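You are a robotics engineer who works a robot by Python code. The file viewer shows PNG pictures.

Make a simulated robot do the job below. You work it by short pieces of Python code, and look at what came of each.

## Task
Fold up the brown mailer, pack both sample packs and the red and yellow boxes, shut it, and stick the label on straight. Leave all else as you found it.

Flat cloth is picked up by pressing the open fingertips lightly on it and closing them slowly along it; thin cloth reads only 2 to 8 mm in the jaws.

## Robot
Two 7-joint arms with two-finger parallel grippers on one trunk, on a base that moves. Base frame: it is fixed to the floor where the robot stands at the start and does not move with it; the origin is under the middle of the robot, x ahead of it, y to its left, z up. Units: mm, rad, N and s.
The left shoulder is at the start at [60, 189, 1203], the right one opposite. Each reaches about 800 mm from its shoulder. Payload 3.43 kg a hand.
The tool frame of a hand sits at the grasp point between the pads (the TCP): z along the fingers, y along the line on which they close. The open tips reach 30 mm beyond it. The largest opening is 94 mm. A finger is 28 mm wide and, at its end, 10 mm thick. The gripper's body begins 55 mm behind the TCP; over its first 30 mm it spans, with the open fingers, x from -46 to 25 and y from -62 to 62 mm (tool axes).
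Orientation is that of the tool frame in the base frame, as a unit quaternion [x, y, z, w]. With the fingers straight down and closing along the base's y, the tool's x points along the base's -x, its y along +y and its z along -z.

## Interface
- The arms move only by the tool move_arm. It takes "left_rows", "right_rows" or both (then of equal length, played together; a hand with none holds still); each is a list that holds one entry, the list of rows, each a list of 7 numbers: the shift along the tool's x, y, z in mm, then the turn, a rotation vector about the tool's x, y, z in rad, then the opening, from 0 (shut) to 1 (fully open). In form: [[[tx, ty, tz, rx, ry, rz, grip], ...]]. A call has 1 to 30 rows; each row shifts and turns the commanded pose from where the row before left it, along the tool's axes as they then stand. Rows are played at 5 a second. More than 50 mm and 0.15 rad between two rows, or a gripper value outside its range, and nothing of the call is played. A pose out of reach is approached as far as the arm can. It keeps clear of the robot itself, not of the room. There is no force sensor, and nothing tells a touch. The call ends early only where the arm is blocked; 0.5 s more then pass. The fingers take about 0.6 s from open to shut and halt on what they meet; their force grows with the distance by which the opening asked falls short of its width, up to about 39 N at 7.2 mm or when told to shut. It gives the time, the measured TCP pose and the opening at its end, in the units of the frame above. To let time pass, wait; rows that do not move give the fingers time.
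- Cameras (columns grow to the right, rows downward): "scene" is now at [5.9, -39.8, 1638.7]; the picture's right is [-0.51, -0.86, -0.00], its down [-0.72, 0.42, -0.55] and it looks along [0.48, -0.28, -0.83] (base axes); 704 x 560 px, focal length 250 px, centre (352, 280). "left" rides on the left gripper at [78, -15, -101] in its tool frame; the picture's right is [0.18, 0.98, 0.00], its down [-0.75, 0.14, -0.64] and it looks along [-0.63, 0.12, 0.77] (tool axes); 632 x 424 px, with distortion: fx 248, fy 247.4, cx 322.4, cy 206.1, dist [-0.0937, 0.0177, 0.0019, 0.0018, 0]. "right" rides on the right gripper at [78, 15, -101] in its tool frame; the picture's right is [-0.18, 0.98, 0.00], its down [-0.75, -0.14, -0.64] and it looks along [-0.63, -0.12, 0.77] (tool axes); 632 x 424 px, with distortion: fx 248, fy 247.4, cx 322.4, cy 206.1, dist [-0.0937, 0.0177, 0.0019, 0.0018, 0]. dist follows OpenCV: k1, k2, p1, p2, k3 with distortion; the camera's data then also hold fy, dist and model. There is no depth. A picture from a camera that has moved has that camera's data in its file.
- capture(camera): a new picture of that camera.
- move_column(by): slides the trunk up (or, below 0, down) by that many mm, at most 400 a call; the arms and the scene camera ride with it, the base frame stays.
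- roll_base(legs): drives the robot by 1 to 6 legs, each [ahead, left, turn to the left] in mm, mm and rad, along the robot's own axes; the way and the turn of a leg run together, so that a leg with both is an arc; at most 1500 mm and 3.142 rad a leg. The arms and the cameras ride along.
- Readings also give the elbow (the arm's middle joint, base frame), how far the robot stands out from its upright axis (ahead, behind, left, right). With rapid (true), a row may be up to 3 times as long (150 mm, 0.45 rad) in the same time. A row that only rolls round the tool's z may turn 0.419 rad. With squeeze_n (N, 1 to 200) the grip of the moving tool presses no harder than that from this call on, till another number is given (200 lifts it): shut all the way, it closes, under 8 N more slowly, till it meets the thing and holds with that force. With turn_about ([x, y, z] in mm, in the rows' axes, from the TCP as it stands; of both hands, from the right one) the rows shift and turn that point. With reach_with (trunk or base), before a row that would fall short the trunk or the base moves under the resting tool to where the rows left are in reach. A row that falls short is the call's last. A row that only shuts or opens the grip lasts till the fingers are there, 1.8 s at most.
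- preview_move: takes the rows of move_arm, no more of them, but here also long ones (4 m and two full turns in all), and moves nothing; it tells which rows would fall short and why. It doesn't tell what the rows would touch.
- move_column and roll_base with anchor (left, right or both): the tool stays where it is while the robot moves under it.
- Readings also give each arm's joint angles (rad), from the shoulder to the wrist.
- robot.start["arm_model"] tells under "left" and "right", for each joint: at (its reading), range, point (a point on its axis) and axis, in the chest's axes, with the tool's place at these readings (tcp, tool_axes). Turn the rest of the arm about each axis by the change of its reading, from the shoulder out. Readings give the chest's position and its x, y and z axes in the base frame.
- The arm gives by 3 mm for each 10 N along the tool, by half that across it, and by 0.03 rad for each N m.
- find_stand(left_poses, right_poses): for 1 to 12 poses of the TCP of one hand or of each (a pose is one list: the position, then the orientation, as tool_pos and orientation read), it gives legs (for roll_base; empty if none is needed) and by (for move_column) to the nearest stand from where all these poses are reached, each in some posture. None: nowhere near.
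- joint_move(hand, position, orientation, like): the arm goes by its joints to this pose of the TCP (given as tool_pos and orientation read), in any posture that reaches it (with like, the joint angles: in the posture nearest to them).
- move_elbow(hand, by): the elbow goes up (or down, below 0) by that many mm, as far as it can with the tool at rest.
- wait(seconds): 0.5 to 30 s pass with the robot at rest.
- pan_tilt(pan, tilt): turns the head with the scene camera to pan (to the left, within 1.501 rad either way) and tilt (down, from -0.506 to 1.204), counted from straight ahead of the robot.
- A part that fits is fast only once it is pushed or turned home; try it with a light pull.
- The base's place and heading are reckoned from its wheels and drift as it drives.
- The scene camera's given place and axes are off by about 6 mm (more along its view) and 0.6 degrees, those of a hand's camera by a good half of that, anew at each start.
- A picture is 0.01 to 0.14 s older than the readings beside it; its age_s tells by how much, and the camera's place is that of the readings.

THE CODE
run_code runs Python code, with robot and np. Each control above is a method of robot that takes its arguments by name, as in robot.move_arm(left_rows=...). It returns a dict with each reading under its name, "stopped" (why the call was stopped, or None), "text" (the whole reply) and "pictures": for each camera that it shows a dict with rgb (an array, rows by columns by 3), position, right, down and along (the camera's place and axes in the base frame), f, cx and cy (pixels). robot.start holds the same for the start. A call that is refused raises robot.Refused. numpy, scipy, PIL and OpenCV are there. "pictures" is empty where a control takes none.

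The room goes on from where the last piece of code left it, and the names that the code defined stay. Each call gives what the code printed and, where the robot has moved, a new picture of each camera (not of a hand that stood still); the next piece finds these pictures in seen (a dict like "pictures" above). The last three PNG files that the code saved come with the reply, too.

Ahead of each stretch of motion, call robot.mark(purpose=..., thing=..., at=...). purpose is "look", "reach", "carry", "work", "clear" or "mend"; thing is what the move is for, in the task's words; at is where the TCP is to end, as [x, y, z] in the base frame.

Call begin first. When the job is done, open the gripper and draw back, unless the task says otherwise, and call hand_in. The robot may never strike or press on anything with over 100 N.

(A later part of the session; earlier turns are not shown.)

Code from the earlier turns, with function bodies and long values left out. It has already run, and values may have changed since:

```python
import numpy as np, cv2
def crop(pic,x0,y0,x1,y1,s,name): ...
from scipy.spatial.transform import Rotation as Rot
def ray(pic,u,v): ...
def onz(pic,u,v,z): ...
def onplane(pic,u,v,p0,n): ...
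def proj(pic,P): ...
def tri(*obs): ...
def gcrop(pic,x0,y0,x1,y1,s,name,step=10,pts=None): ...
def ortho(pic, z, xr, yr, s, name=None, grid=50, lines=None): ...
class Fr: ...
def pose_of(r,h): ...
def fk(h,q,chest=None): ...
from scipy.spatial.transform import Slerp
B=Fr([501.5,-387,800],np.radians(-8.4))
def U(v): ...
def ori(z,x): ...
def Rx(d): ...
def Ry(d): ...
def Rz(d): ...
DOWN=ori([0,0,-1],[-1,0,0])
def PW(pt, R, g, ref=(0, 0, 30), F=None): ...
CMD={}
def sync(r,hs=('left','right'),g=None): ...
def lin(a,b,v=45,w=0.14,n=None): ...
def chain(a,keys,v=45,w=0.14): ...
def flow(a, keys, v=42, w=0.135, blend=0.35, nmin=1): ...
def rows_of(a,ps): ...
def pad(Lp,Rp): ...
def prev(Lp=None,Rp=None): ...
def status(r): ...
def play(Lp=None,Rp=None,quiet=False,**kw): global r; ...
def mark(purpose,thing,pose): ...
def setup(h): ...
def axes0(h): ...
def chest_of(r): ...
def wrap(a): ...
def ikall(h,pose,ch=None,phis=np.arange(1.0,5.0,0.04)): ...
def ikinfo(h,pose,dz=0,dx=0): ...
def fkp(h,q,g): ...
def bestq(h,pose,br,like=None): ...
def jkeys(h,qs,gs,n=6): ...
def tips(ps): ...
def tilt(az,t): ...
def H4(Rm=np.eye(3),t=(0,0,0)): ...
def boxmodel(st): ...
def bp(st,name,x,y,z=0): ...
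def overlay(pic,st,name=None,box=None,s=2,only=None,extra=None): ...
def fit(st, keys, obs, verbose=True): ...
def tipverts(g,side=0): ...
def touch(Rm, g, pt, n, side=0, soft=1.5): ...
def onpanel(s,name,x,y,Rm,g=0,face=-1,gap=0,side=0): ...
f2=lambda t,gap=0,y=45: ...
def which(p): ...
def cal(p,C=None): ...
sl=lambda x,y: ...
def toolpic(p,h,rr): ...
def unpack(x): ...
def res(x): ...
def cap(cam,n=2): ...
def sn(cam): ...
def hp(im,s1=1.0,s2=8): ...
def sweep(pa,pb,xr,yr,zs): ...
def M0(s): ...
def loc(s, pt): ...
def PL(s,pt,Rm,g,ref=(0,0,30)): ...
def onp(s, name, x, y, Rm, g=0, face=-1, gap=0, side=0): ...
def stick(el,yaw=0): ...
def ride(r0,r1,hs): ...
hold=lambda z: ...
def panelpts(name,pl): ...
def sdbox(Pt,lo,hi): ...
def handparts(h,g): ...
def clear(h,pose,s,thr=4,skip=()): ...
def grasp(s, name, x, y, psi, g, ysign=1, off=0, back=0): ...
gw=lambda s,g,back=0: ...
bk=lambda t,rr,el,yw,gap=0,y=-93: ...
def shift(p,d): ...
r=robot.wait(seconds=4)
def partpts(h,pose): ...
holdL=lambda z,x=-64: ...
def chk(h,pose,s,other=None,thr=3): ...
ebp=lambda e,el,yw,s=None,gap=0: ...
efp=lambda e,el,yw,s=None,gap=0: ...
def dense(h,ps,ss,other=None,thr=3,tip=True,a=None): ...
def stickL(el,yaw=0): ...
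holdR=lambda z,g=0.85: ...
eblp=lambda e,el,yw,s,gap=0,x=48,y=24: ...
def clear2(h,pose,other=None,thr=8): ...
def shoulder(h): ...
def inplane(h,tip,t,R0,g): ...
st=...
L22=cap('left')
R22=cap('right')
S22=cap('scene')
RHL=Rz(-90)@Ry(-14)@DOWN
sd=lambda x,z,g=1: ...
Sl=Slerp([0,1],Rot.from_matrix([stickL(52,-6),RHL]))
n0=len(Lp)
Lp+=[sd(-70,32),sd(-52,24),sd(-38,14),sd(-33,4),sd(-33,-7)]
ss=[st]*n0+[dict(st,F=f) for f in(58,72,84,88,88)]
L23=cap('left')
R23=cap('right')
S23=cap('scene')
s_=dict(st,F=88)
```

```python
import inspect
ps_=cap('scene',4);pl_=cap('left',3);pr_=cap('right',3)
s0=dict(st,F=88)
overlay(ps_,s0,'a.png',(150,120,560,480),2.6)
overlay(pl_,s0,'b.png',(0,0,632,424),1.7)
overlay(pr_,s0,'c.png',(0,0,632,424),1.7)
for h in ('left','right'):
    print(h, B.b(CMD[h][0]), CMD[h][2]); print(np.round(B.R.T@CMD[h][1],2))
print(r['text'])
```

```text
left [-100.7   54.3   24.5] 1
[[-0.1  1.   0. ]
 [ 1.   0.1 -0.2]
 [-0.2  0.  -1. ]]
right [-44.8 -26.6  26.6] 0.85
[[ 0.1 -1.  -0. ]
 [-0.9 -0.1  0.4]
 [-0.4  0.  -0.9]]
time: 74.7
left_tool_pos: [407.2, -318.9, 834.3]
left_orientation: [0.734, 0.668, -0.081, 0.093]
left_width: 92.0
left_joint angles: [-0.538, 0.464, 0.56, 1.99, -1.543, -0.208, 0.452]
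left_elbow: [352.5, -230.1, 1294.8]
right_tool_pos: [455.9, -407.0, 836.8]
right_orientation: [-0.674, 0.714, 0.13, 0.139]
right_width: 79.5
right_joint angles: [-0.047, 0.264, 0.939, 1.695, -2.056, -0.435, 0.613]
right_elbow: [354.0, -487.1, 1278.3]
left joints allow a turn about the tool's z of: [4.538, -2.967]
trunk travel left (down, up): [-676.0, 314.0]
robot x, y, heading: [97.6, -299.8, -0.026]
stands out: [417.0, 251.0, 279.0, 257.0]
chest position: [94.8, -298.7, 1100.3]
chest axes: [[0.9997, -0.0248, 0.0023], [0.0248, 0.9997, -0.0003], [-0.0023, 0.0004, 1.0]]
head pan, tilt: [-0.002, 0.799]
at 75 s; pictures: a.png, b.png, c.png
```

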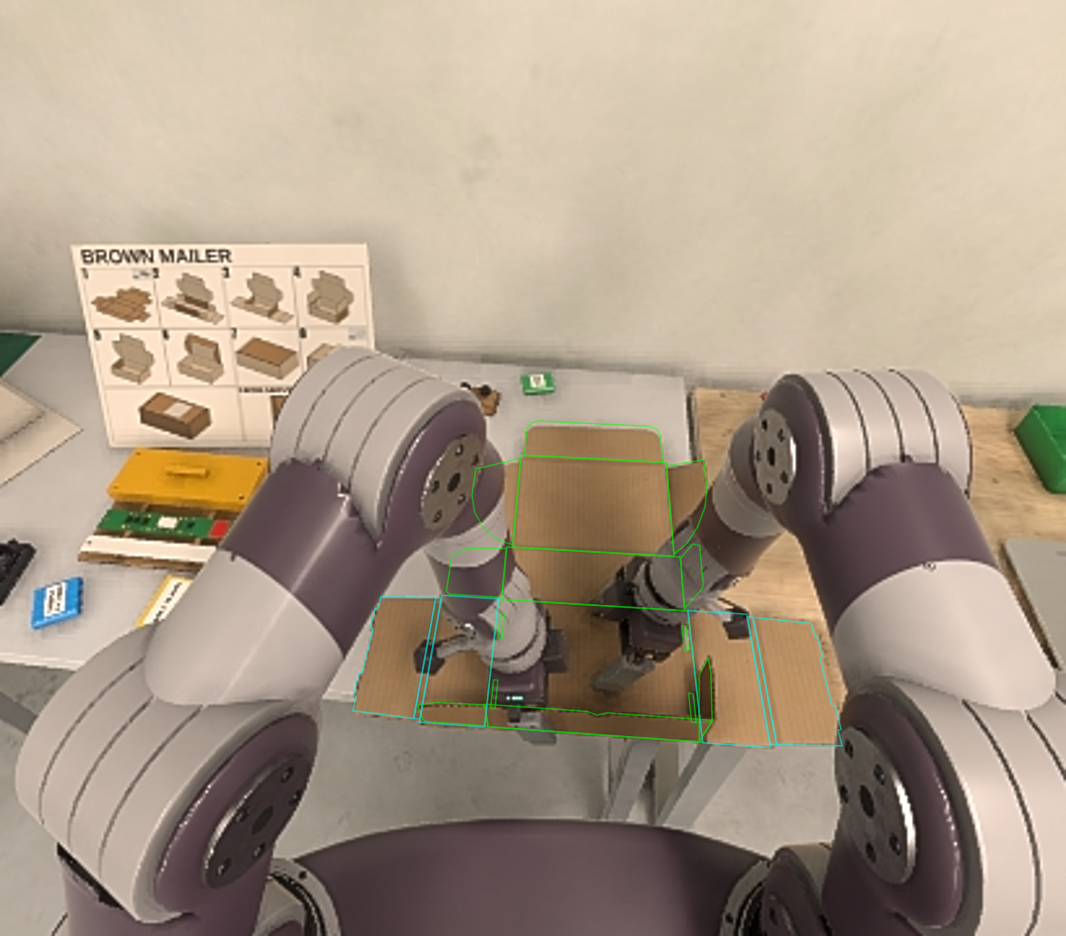

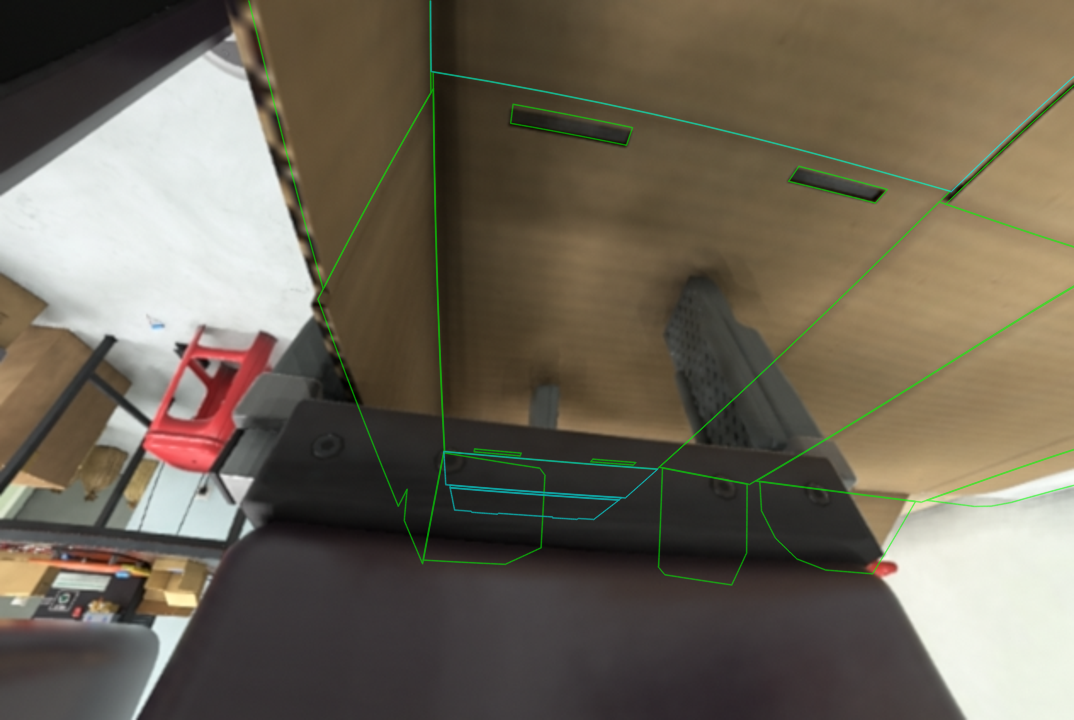

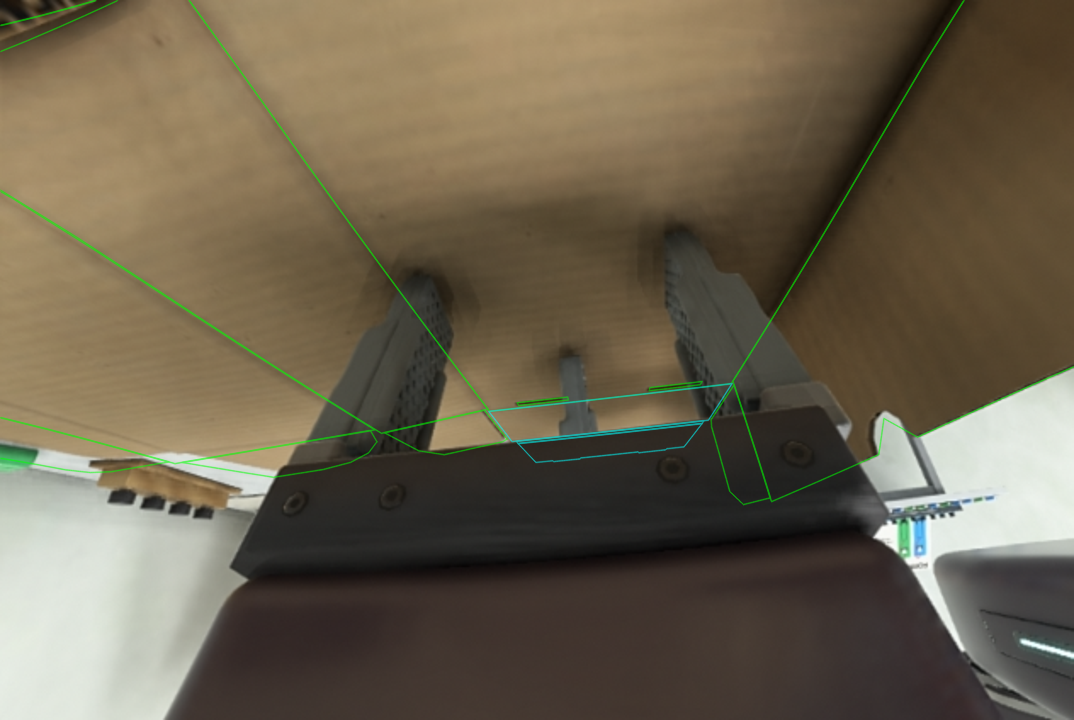

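```python
def RR(lean): return Rz(90)@Ry(-lean)@DOWN
def hook(b,lean,g,e=44,dx=0,dz=0,Y=-120,s=None):
    s=s or st
    h=70-3*e/49; a=np.radians(b)
    X=76.5+h*np.cos(a)-e*np.sin(a); z=1.5+h*np.sin(a)+e*np.cos(a)
    return PL(s,[X+dx,Y,z+dz],RR(lean),g,(0,-g*47+1.75,30))
print(np.round(RR(20),2))
k1=PL(st,[30,-22,40],RR(22),0.95)
k2=hook(7,22,1,dx=11,Y=-70)
k3=hook(7,22,1,dx=10,Y=-120)
app=flow(CMD['right'],[k1,k2,k3],blend=0.3)
bs=[7,15,24,33,42,51,60,68,76,83,88]
gs=np.interp(bs,[7,42,76,88],[1,1,0.74,0.70]);ls=np.interp(bs,[7,88],[22,10])
sw=[hook(b,l,g) for b,l,g in zip(bs,ls,gs)]
s0=dict(st,F=88)
print('approach');dense('right',app,s0,CMD['left'])
print('swing');dense('right',sw,[dict(s0,B=b,D=-5) for b in bs],CMD['left'],a=app[-1])
for p in (k3,sw[4],sw[-1]): ikinfo('right',p)
prev(None,app+sw)
print(np.round(tips(app+sw),0))
```

```text
[[-0.  -1.   0. ]
 [-0.9  0.   0.3]
 [-0.3  0.  -0.9]]
approach
 row 0 {'base/tip+': -0.0, 'base/tip-': 0.0, 'bench/tip+': 3.0, 'bench/tip-': 3.0}
swing
 row 0 {'BR/tip-': 0.0}
 row 1 {'BR/tip-': 0.0}
 row 2 {'BR/tip-': 0.0}
 row 3 {'BR/tip-': 0.0}
 row 4 {'BR/tip-': 0.0}
 row 5 {'BR/tip-': 0.0}
 row 6 {'BR/tip-': -0.0}
 row 7 {'BR/tip-': -1.0}
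 row 8 {'BR/tip-': -1.0, 'WR/fin-': 2.0}
 row 9 {'BR/tip-': -1.0, 'WR/fin-': -5.0, 'WR/body': -7.0, 'FR/tip+': 2.0}
 row 10 {'FR/tip+': -1.0, 'BR/tip-': -1.0, 'WR/fin-': -7.0, 'WR/body': -14.0}
   A margin 0.34 [ 0.26  0.73  0.09  1.9   0.69  0.62 -2.37] phi 2.32..2.72
   B margin 0.41 [ 0.26  0.73  0.09  1.9  -2.46 -0.62  0.77] phi 2.28..2.72
   A margin 0.44 [ 0.23  0.47  0.23  2.06  0.62  0.52 -2.3 ] phi 2.36..2.76
   B margin 0.34 [ 0.23  0.47  0.23  2.06 -2.53 -0.52  0.84] phi 2.36..2.76
   A margin 0.47 [ 0.17  0.23  0.52  2.09  0.51  0.36 -2.15] phi 2.56..2.92
   B margin 0.28 [ 0.17  0.34  0.33  2.2  -2.58 -0.33  0.93] phi 2.56..2.92
preview 16 rows: every row is in reach
[[ -33.  -23.   31.]
 [  -8.  -38.   44.]
 [  23.  -56.   50.]
 [  42.  -82.   53.]
 [  45. -117.   53.]
 [  35. -118.   53.]
 [  27. -118.   61.]
 [  17. -119.   69.]
 [   6. -120.   75.]
 [  -6. -120.   79.]
 [ -15. -121.   81.]
 [ -24. -121.   82.]
 [ -33. -122.   80.]
 [ -41. -122.   77.]
 [ -49. -123.   74.]
 [ -54. -123.   70.]]
at 75 s; pictures: scene
```

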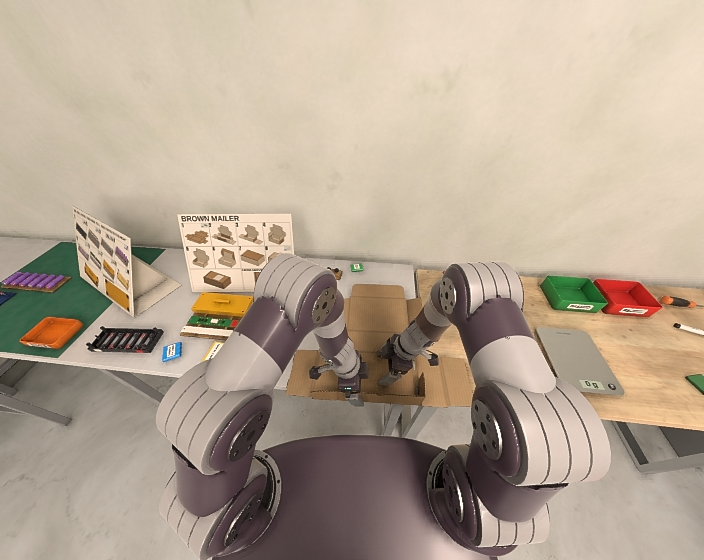

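```python
mark('reach','back wall of the mailer (by its right ear)',app[-1])
play(None,app)
pr_=cap('right',3);ps_=cap('scene',3)
overlay(pr_,s0,'c.png',(0,0,632,424),1.7)
overlay(ps_,s0,'a.png',(270,260,500,440),4.5)
```

```text
left tip [-98.8  47.7   5. ] err [0.6 0.4 9.6] rot [ 0.3 -1.7  0.2] w 92.6 q [-0.539, 0.456, 0.567, 1.988, -1.534, -0.201, 0.449]
right tip [  44.1 -117.3   54.5] err [-0.8  0.   1.1] rot [ 0.1 -0.1 -0.1] w 94.2 q [0.257, 0.464, 0.574, 1.609, -2.508, -0.67, 0.845]
t 76.1 chest z 1100.6 stopped None
at 76 s; pictures: scene, right, c.png, a.png
```

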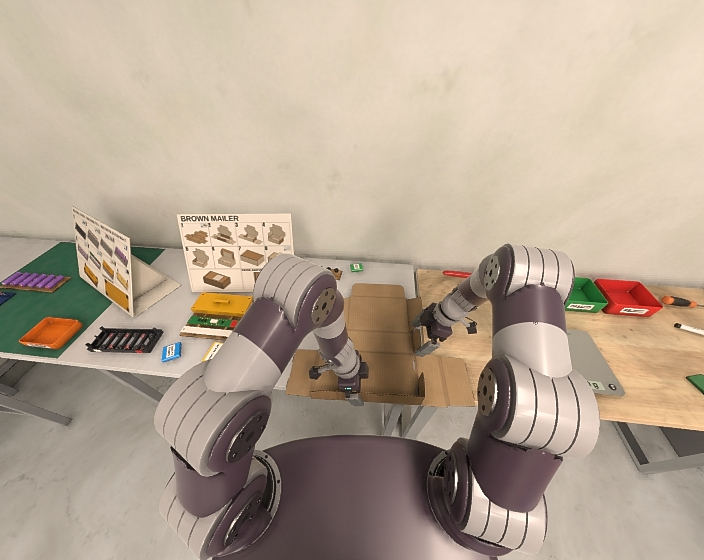

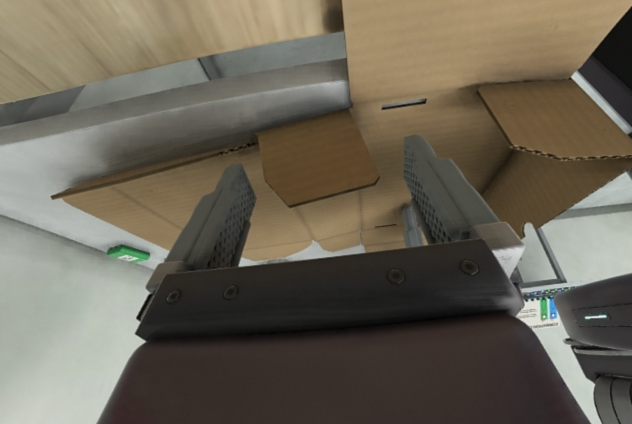

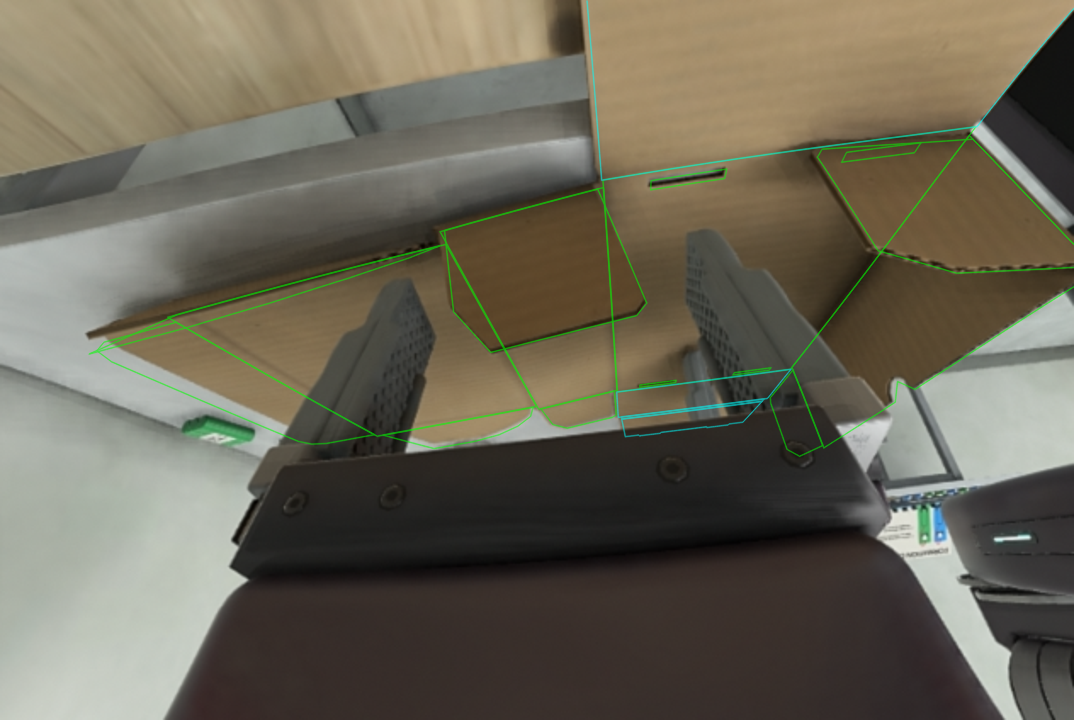

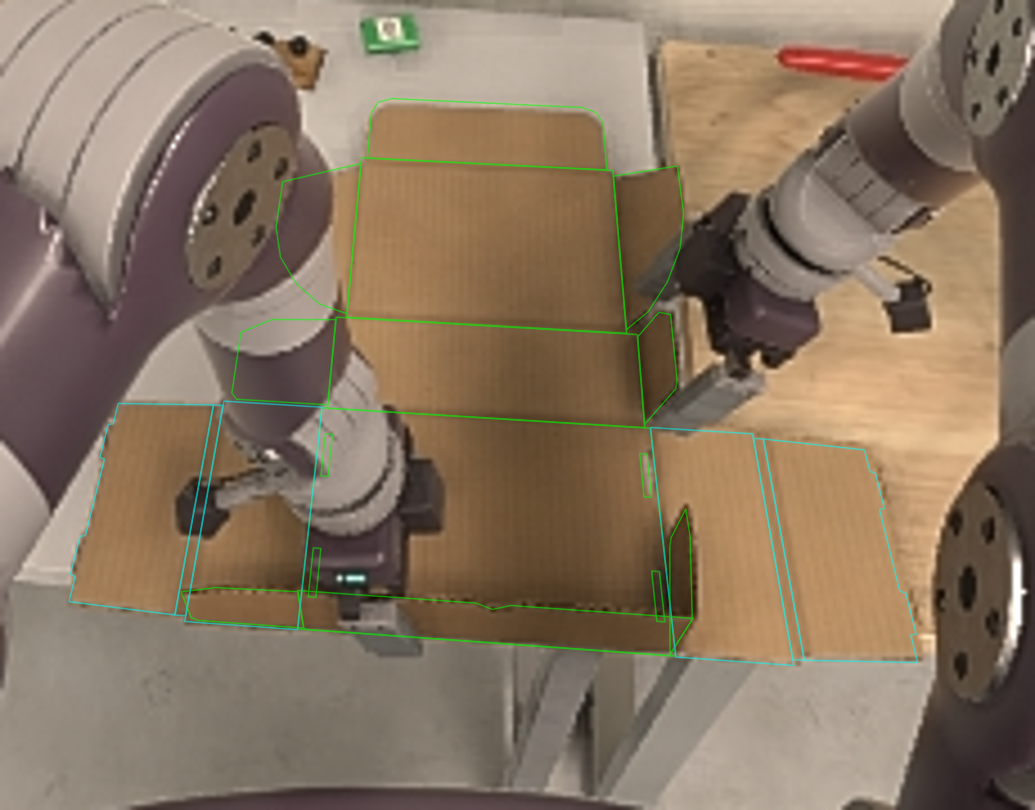

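```python
mark('work','back wall of the mailer',sw[-1])
play(None,sw[:6])
pr_=cap('right',3);ps_=cap('scene',3);pl_=cap('left',3)
s1=dict(s0,B=51,D=-6)
overlay(pr_,s1,'c.png',(0,0,632,424),1.7)
overlay(pl_,s1,'b.png',(0,0,632,424),1.7)
overlay(ps_,s1,'a.png',(270,240,500,440),4.5)
```

```text
left tip [-98.7  47.6   4.9] err [0.6 0.3 9.5] rot [ 0.3 -1.8  0.2] w 92.6 q [-0.539, 0.456, 0.567, 1.986, -1.534, -0.201, 0.449]
right tip [ -15.3 -120.4   82.5] err [-0.3  0.4  1. ] rot [ 0.  -0.3  0.1] w 88.2 q [0.216, 0.22, 0.597, 1.883, -2.606, -0.541, 0.944]
t 78.4 chest z 1100.6 stopped None
at 78 s; pictures: scene, right, c.png, b.png, a.png
```

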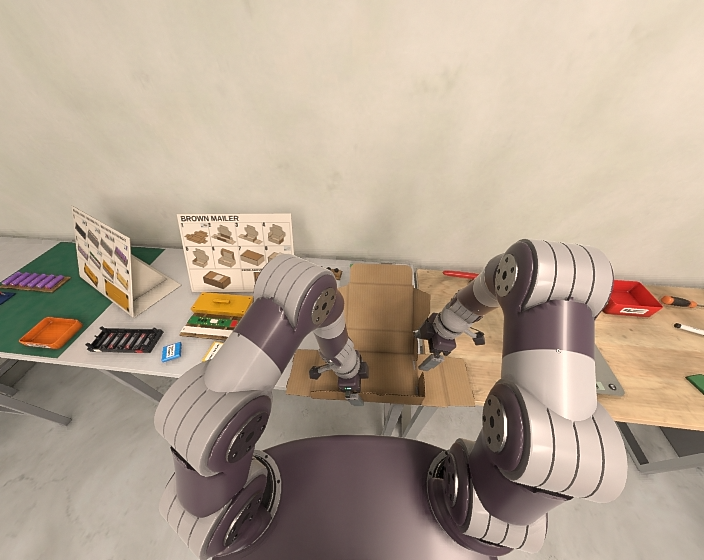

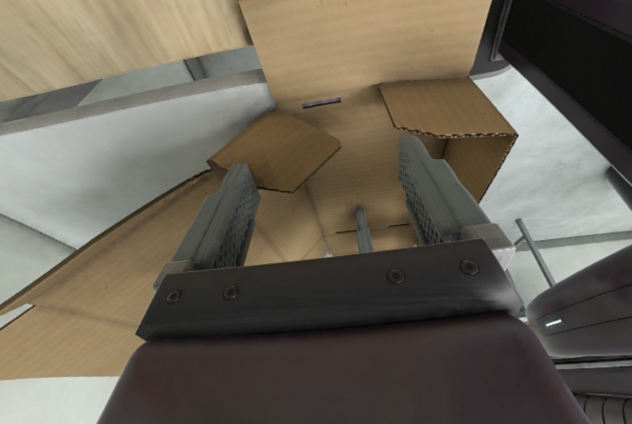

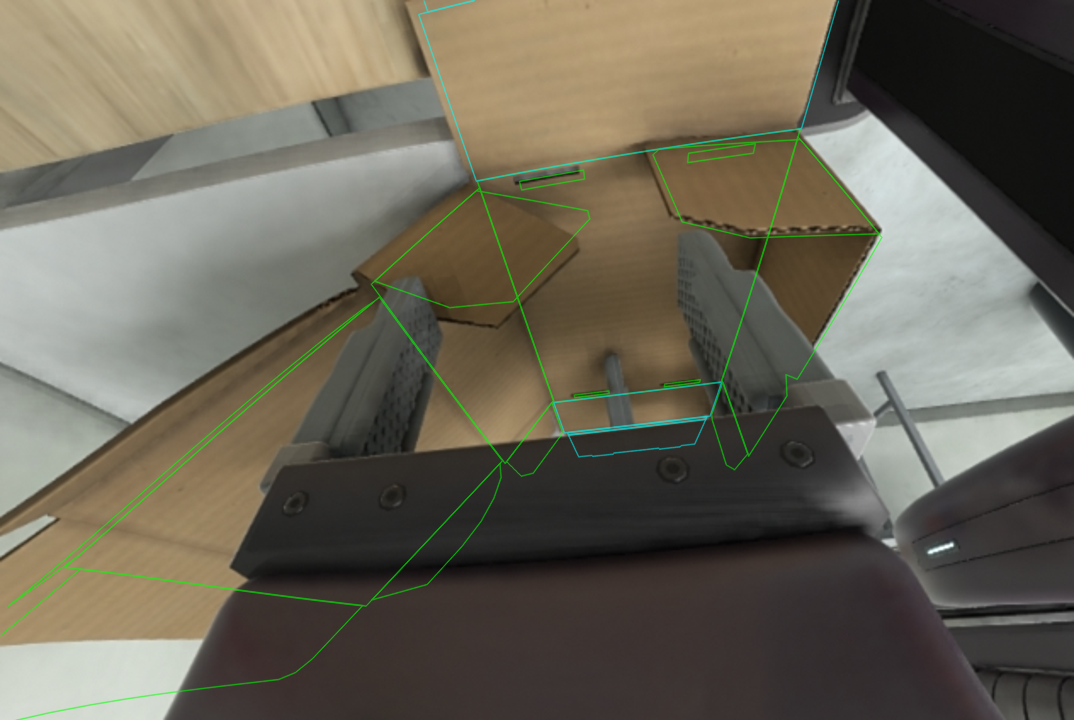

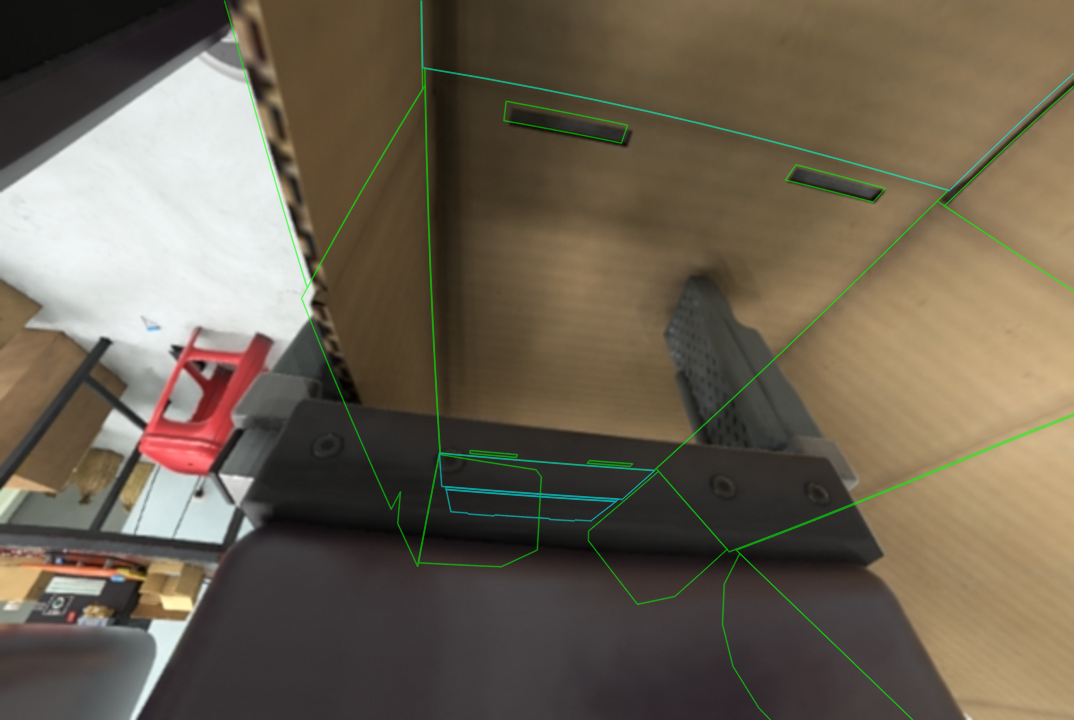

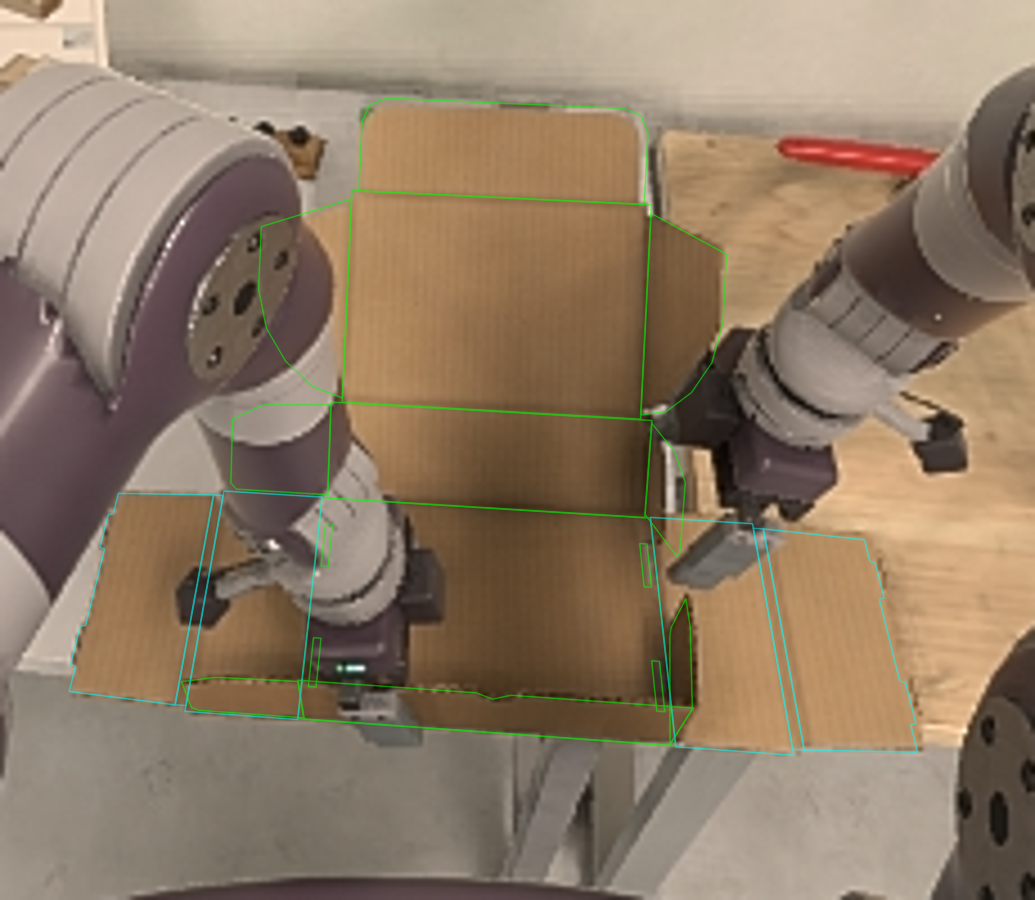

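```python
gcrop(pr_,180,80,420,220,4.5,'c.png',10)
gcrop(ps_,390,310,470,390,12,'a.png',10)
```

```text
at 78 s; pictures: c.png, a.png
```

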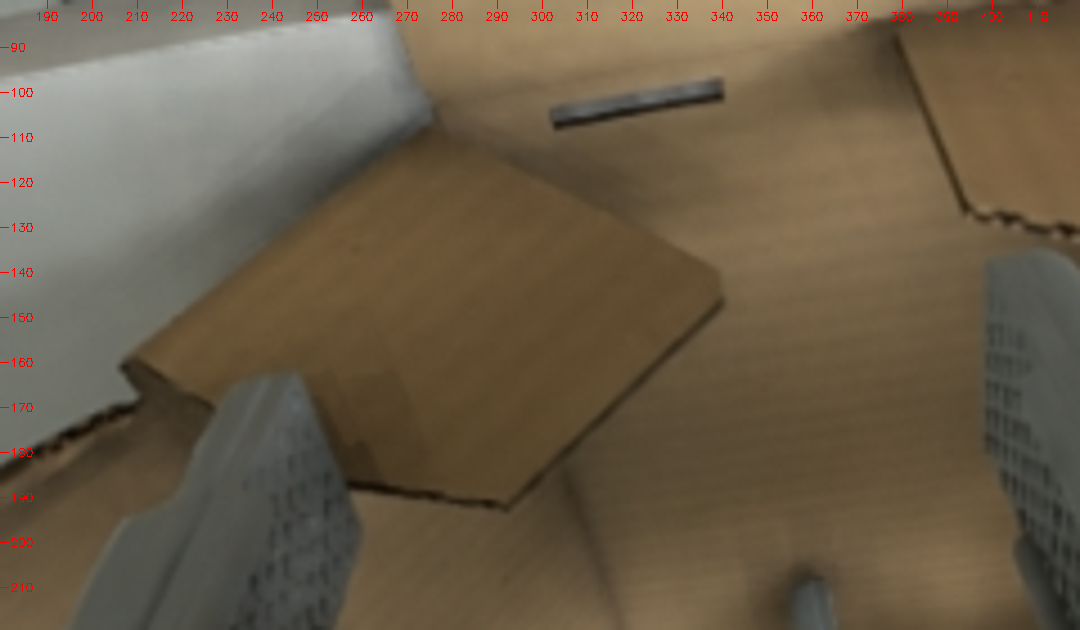

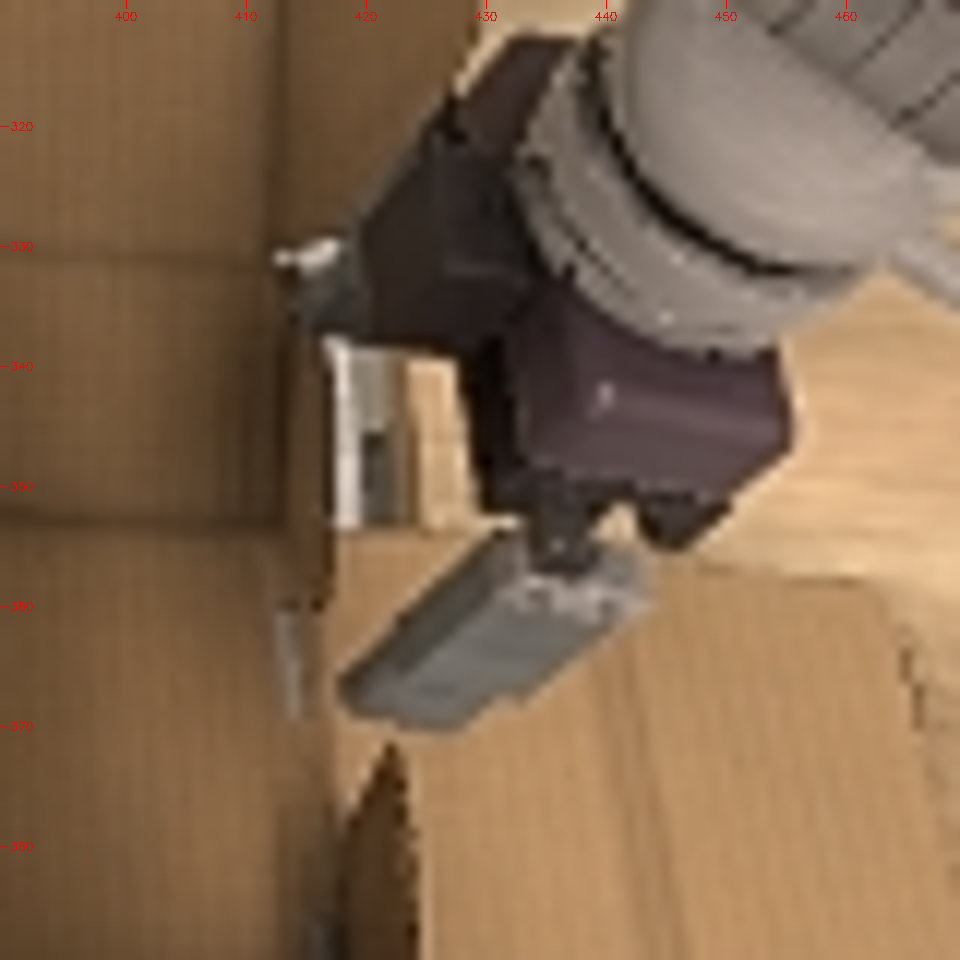

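```python
obs=[(pr_,'BR',(71,55,-1.5),(292,191.5)),(pr_,'BR',(71,7,-1.5),(340,145)),(pr_,'BR',(67,2.5,-1.5),(338.5,139.5)),(pr_,'BR',(0,70,-1.5),(208,159.5)),
     (pr_,'base',(56.5,-113.5,1.5),(301.5,103.5)),(pr_,'base',(25,-113.5,1.5),(340,97)),(pr_,'base',(56.5,-108.5,1.5),(303,108.3)),(pr_,'base',(25,-108.5,1.5),(340.5,101.5)),
     (pr_,'FR',(71,-55,-1.5),(394,126))]
s2=fit(s1,['x','y','B','BR','FR'],obs)
s3=fit(s1,['x','y','yaw','B','BR','FR'],obs)
overlay(pr_,s2,'c.png',(120,0,560,300),2.4)
overlay(ps_,s2,'a.png',(270,240,500,440),4.5)
p,Rm=pose_of(r,'right');pm=(p,Rm,CMD['right'][2])
print(clear('right',pm,s2,6))
Rb=B.R.T@Rm;pb=B.b(p)
def tolocal(s,q): return Rz(-s['yaw'])@(np.array(q)-[s['x'],s['y'],0])
g=CMD['right'][2]
for x in(-11,0,11): 
    q=pb+Rb@[x,-g*47,30];M=boxmodel(s2)['BR'][0];print(x,tolocal(s2,q),M[:3,:3].T@(q-M[:3,3]))
```

```text
{'x': -61.3, 'y': -7.2, 'B': 47.1, 'BR': 95.5, 'FR': 85.8} res [-0.   0.3 -0.5  0.2  0.5 -0.5  1.1 -1.3 -1.   0.1 -1.2 -0.3 -1.1  0.5 -1.   0.7  2.4  0.5]
{'x': -62.5, 'y': -7.8, 'yaw': 3.8, 'B': 46.9, 'BR': 95.6, 'FR': 86.2} res [-0.2  0.5 -0.6  0.2  0.4 -0.5  1.5 -0.7 -1.   0.1 -1.2 -0.6 -1.   0.5 -0.9  0.3  2.3  0.4]
['BR/tip- -1']
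-11 [  83.3 -104.9   85.6] [52.9 66.3  4.1]
0 [  83.4 -115.5   82.7] [49.9 64.2 -6.3]
11 [  83.4 -126.1   79.8] [ 46.9  62.  -16.7]
at 78 s; pictures: c.png, a.png
```

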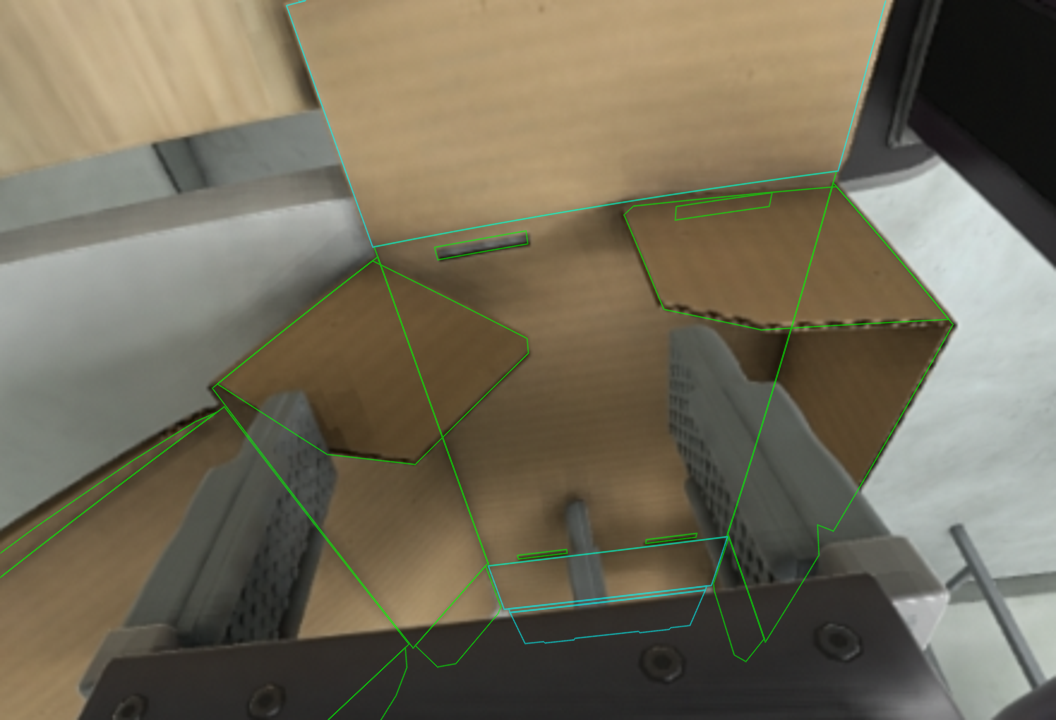

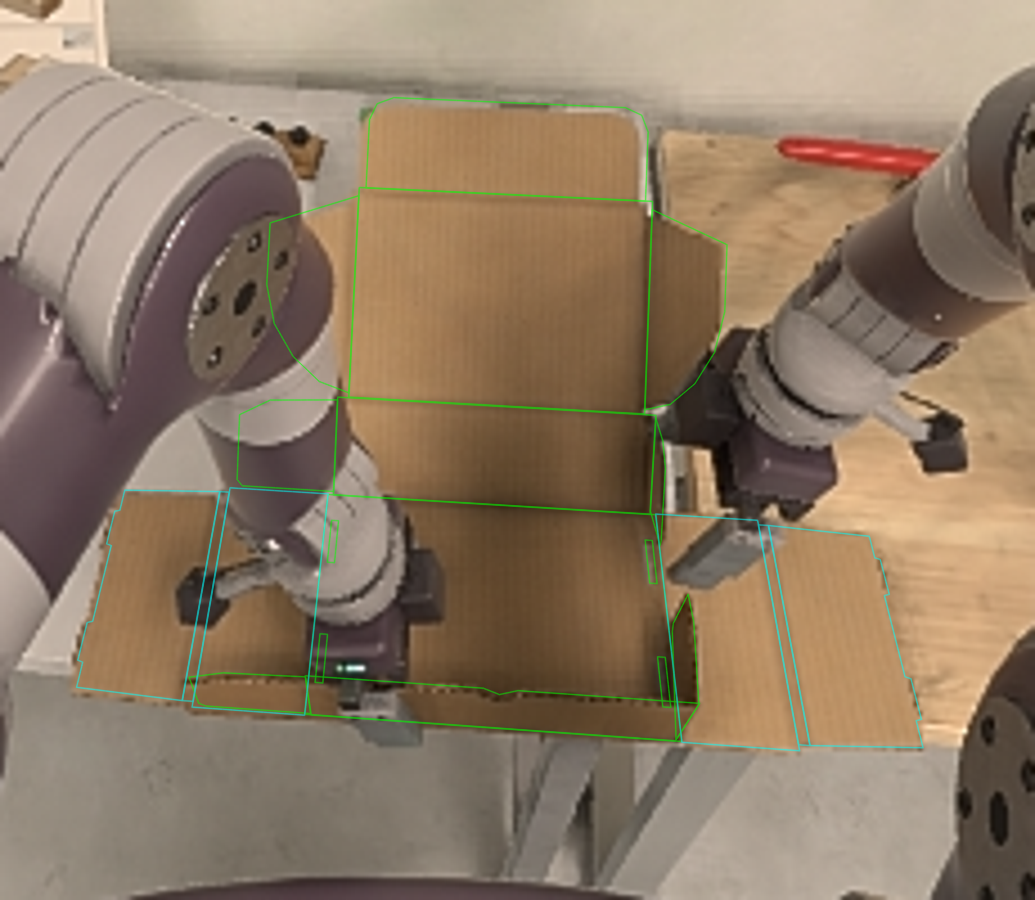

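```python
st=dict(st,x=-63.0,y=-5.3,yaw=3.4,B=47,BR=95,FR=85,D=-5);s0=dict(st,F=88)
bs=[50,56,63,70,77,83,88]
gs=np.interp(bs,[47,76,88],[0.93,0.72,0.68]);ls=np.interp(bs,[47,56,70],[15,6,2]);es=np.interp(bs,[47,70],[48,45])
sw=[hook(b,l,g,e=e,dz=-1,Y=-116.5) for b,l,g,e in zip(bs,ls,gs,es)]
dense('right',sw,[dict(s0,B=b) for b in bs],CMD['left'])
for p in (sw[1],sw[3],sw[-1]): ikinfo('right',p)
prev(None,sw)
print(np.round(tips([CMD['right']]+sw),1))
```

```text
row 0 {'BR/tip-': -0.0}
 row 1 {'BR/tip-': -0.0}
 row 2 {'BR/tip-': -1.0}
 row 3 {'BR/tip-': -1.0}
 row 4 {'BR/tip-': -2.0}
 row 5 {'BR/tip-': -2.0, 'WR/body': -2.0, 'FR/tip+': 1.0, 'WR/fin-': 3.0}
 row 6 {'FR/tip+': -3.0, 'BR/tip-': -3.0, 'WR/fin-': 0.0, 'WR/body': -6.0}
   A margin 0.52 [ 0.1   0.25  0.49  1.97  0.25  0.44 -1.83] phi 2.44..2.80
   B margin 0.02 [ 0.1   0.62 -0.16  2.35 -2.84 -0.36  1.25] phi 2.80..2.80
   A margin 0.53 [ 0.05  0.24  0.48  2.04  0.09  0.38 -1.64] phi 2.48..2.84
   B none
   A margin 0.46 [ 0.05  0.14  0.64  2.02  0.1   0.34 -1.65] phi 2.56..2.92
   B none
preview 7 rows: right hand would fall short: row 3, 5 (row 3: joint 5 at its end (1 is at the shoulder); short by 6.0 mm and 0.035 rad; another posture of the arm reaches the last pose; with reach_with the robot looks for a place from which the rows are in reach)
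[[ -15.1 -120.7   81.5]
 [ -14.  -119.1   82.5]
 [ -19.8 -119.4   82.3]
 [ -26.6 -119.8   81.2]
 [ -33.1 -120.2   79.1]
 [ -40.3 -120.7   76.1]
 [ -47.1 -121.1   72.7]
 [ -52.4 -121.4   69.3]]
at 78 s; pictures: scene
```

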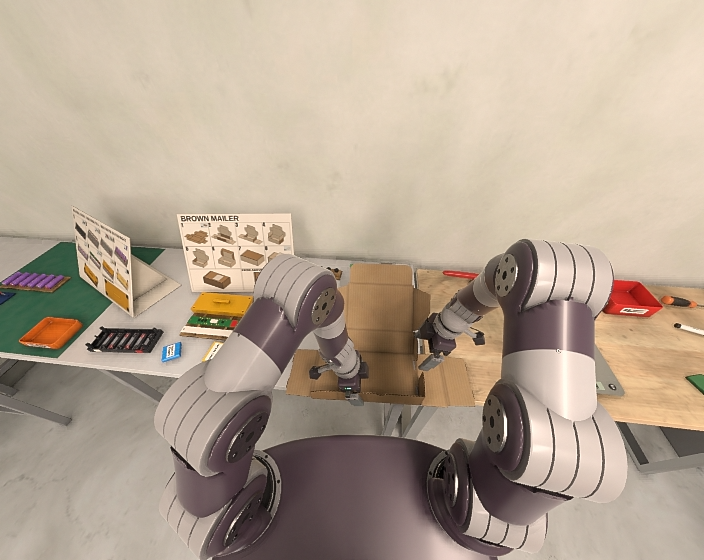

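```python
ls=np.interp(bs,[47,56,70],[15,10,8])
sw=[hook(b,l,g,e=e,dz=-1.5,Y=-115) for b,l,g,e in zip(bs,ls,gs,es)]
dense('right',sw,[dict(s0,B=b) for b in bs],CMD['left'])
for p in (sw[1],sw[3],sw[-1]): ikinfo('right',p)
prev(None,sw+[shift(sw[-1],(0,0,-12))])
print(np.round(tips([CMD['right']]+sw),1))
```

```text
row 0 {'BR/tip-': -1.0}
 row 1 {'BR/tip-': -1.0}
 row 2 {'BR/tip-': -1.0}
 row 3 {'BR/tip-': -1.0}
 row 4 {'BR/tip-': -2.0, 'WR/body': 2.0}
 row 5 {'FR/tip+': 0.0, 'BR/tip-': -2.0, 'WR/body': -7.0, 'WR/fin-': 1.0}
 row 6 {'FR/tip+': -3.0, 'BR/tip-': -3.0, 'WR/fin-': -3.0, 'WR/body': -11.0}
   A margin 0.49 [ 0.15  0.36  0.33  2.07  0.43  0.43 -2.05] phi 2.44..2.80
   B margin 0.18 [ 0.15  0.54 -0.    2.26 -2.68 -0.4   1.05] phi 2.52..2.80
   A margin 0.54 [ 0.12  0.23  0.52  2.01  0.35  0.41 -1.96] phi 2.48..2.84
   B margin 0.15 [ 0.12  0.52  0.01  2.31 -2.71 -0.34  1.1 ] phi 2.68..2.84
   A margin 0.47 [ 0.13  0.23  0.52  2.09  0.43  0.34 -2.04] phi 2.56..2.92
   B margin 0.20 [ 0.13  0.34  0.33  2.21 -2.66 -0.3   1.04] phi 2.68..2.92
preview 8 rows: every row is in reach
[[ -15.1 -120.7   81.5]
 [ -14.  -117.6   82. ]
 [ -19.9 -117.9   81.8]
 [ -26.7 -118.3   80.7]
 [ -33.1 -118.7   78.6]
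 [ -40.4 -119.2   75.6]
 [ -47.2 -119.6   72.2]
 [ -52.5 -119.9   68.8]]
at 78 s; pictures: scene
```

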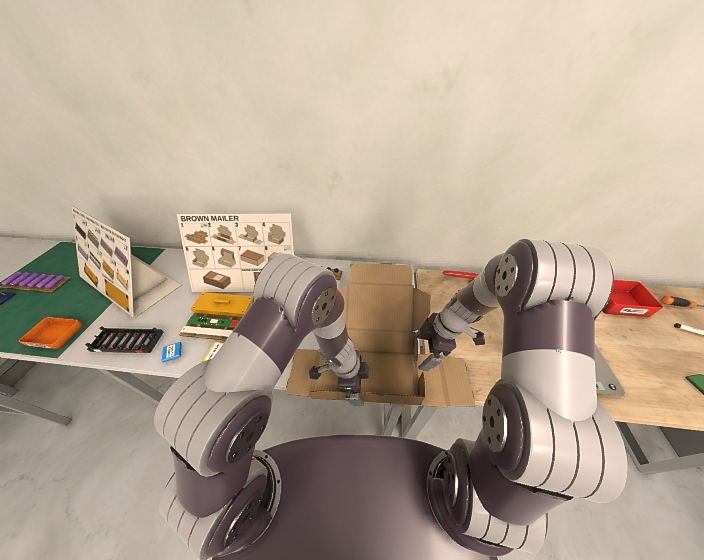

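```python
mark('work','back wall of the mailer',sw[-1])
play(None,sw[:5])
pr_=cap('right',3);ps_=cap('scene',3)
s1=dict(s0,B=77,D=-4)
overlay(pr_,s1,'c.png',(120,0,560,300),2.4)
overlay(ps_,s1,'a.png',(270,220,500,440),4.3)
```

```text
left tip [-98.9  47.6   4.9] err [0.5 0.4 9.5] rot [ 0.2 -1.7  0.2] w 92.7 q [-0.539, 0.459, 0.567, 1.984, -1.534, -0.201, 0.449]
right tip [ -41.2 -117.7   78.9] err [-1.3  1.5  3.2] rot [ 0.1 -0.9 -0.2] w 67.5 q [0.117, 0.162, 0.588, 2.012, -2.772, -0.398, 1.175]
t 79.7 chest z 1099.2 stopped None
at 80 s; pictures: scene, right, c.png, a.png
```

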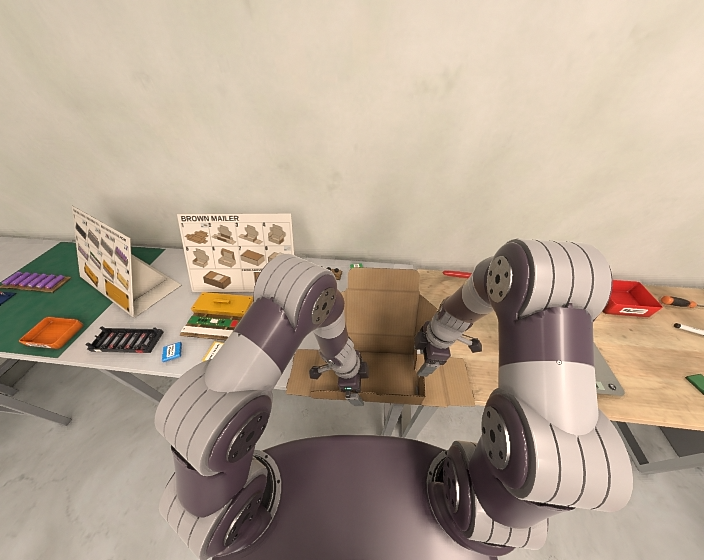

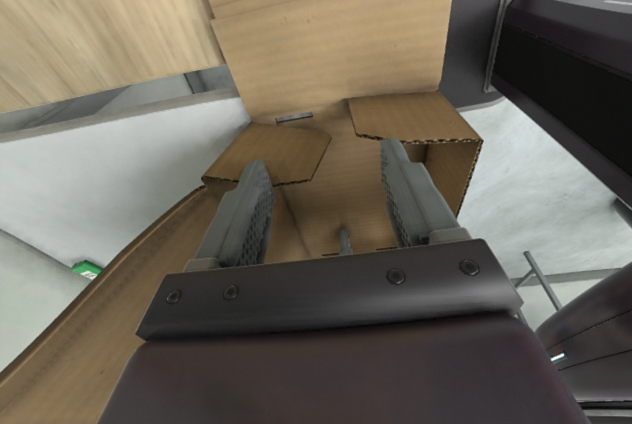

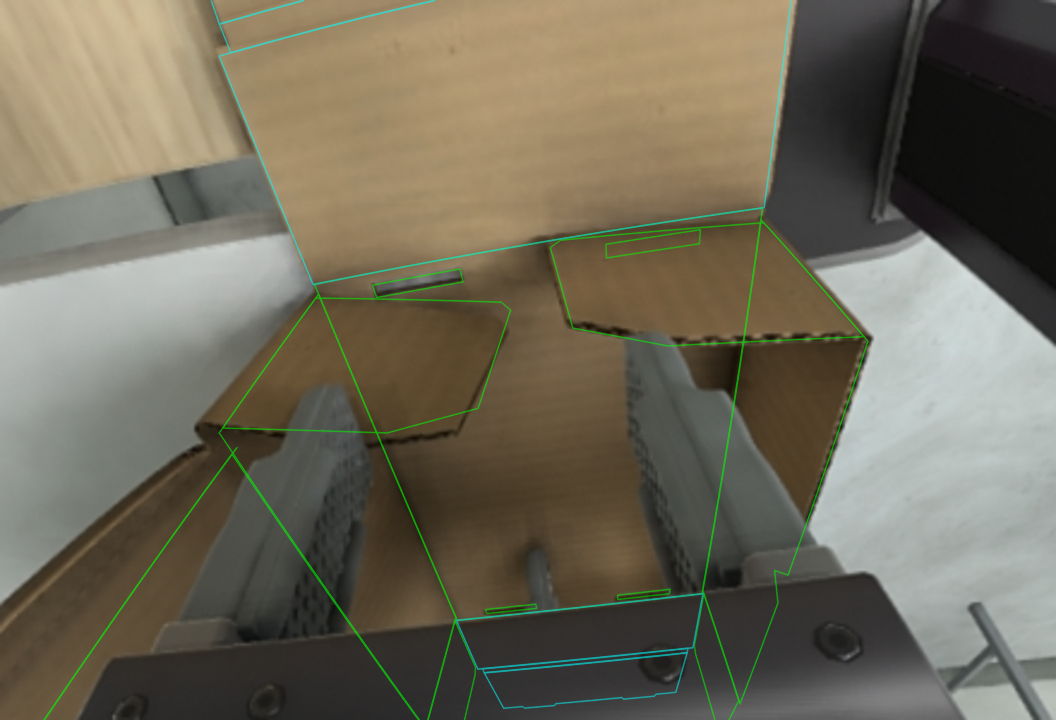

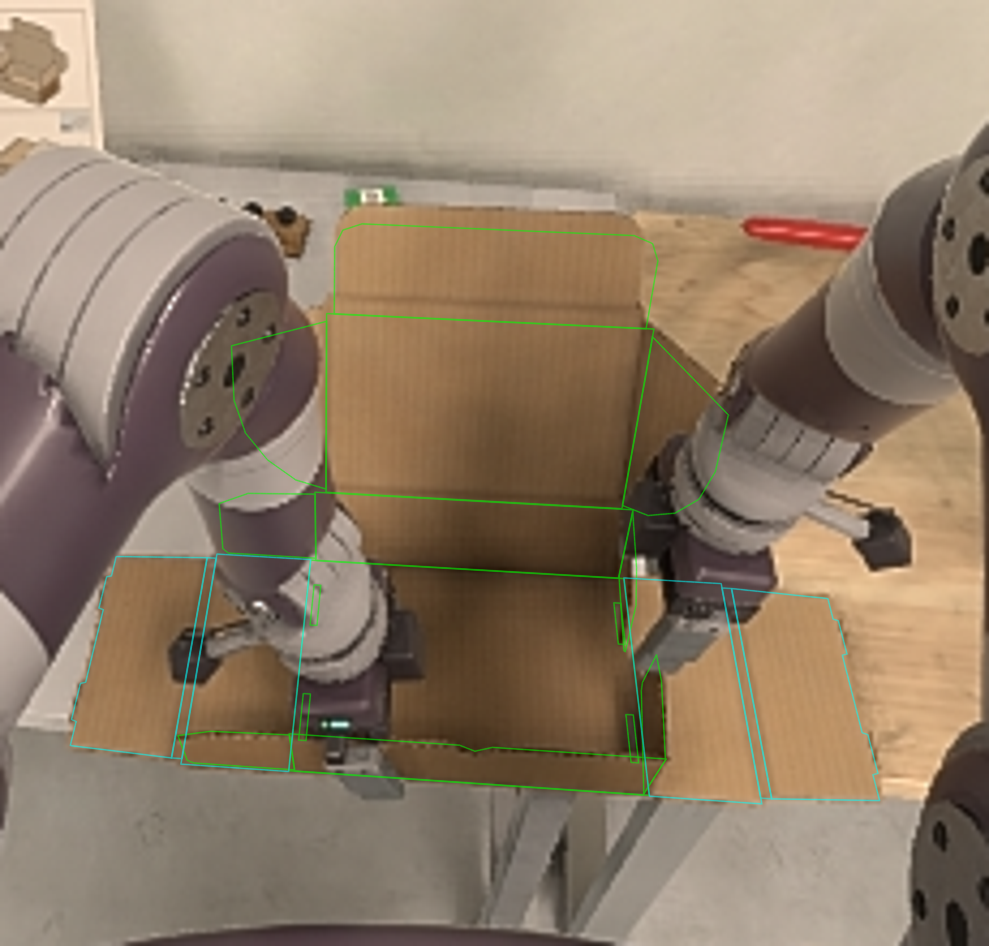

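```python
gcrop(pr_,180,80,500,220,3.4,'c.png',10)
```

```text
at 80 s; pictures: c.png
```

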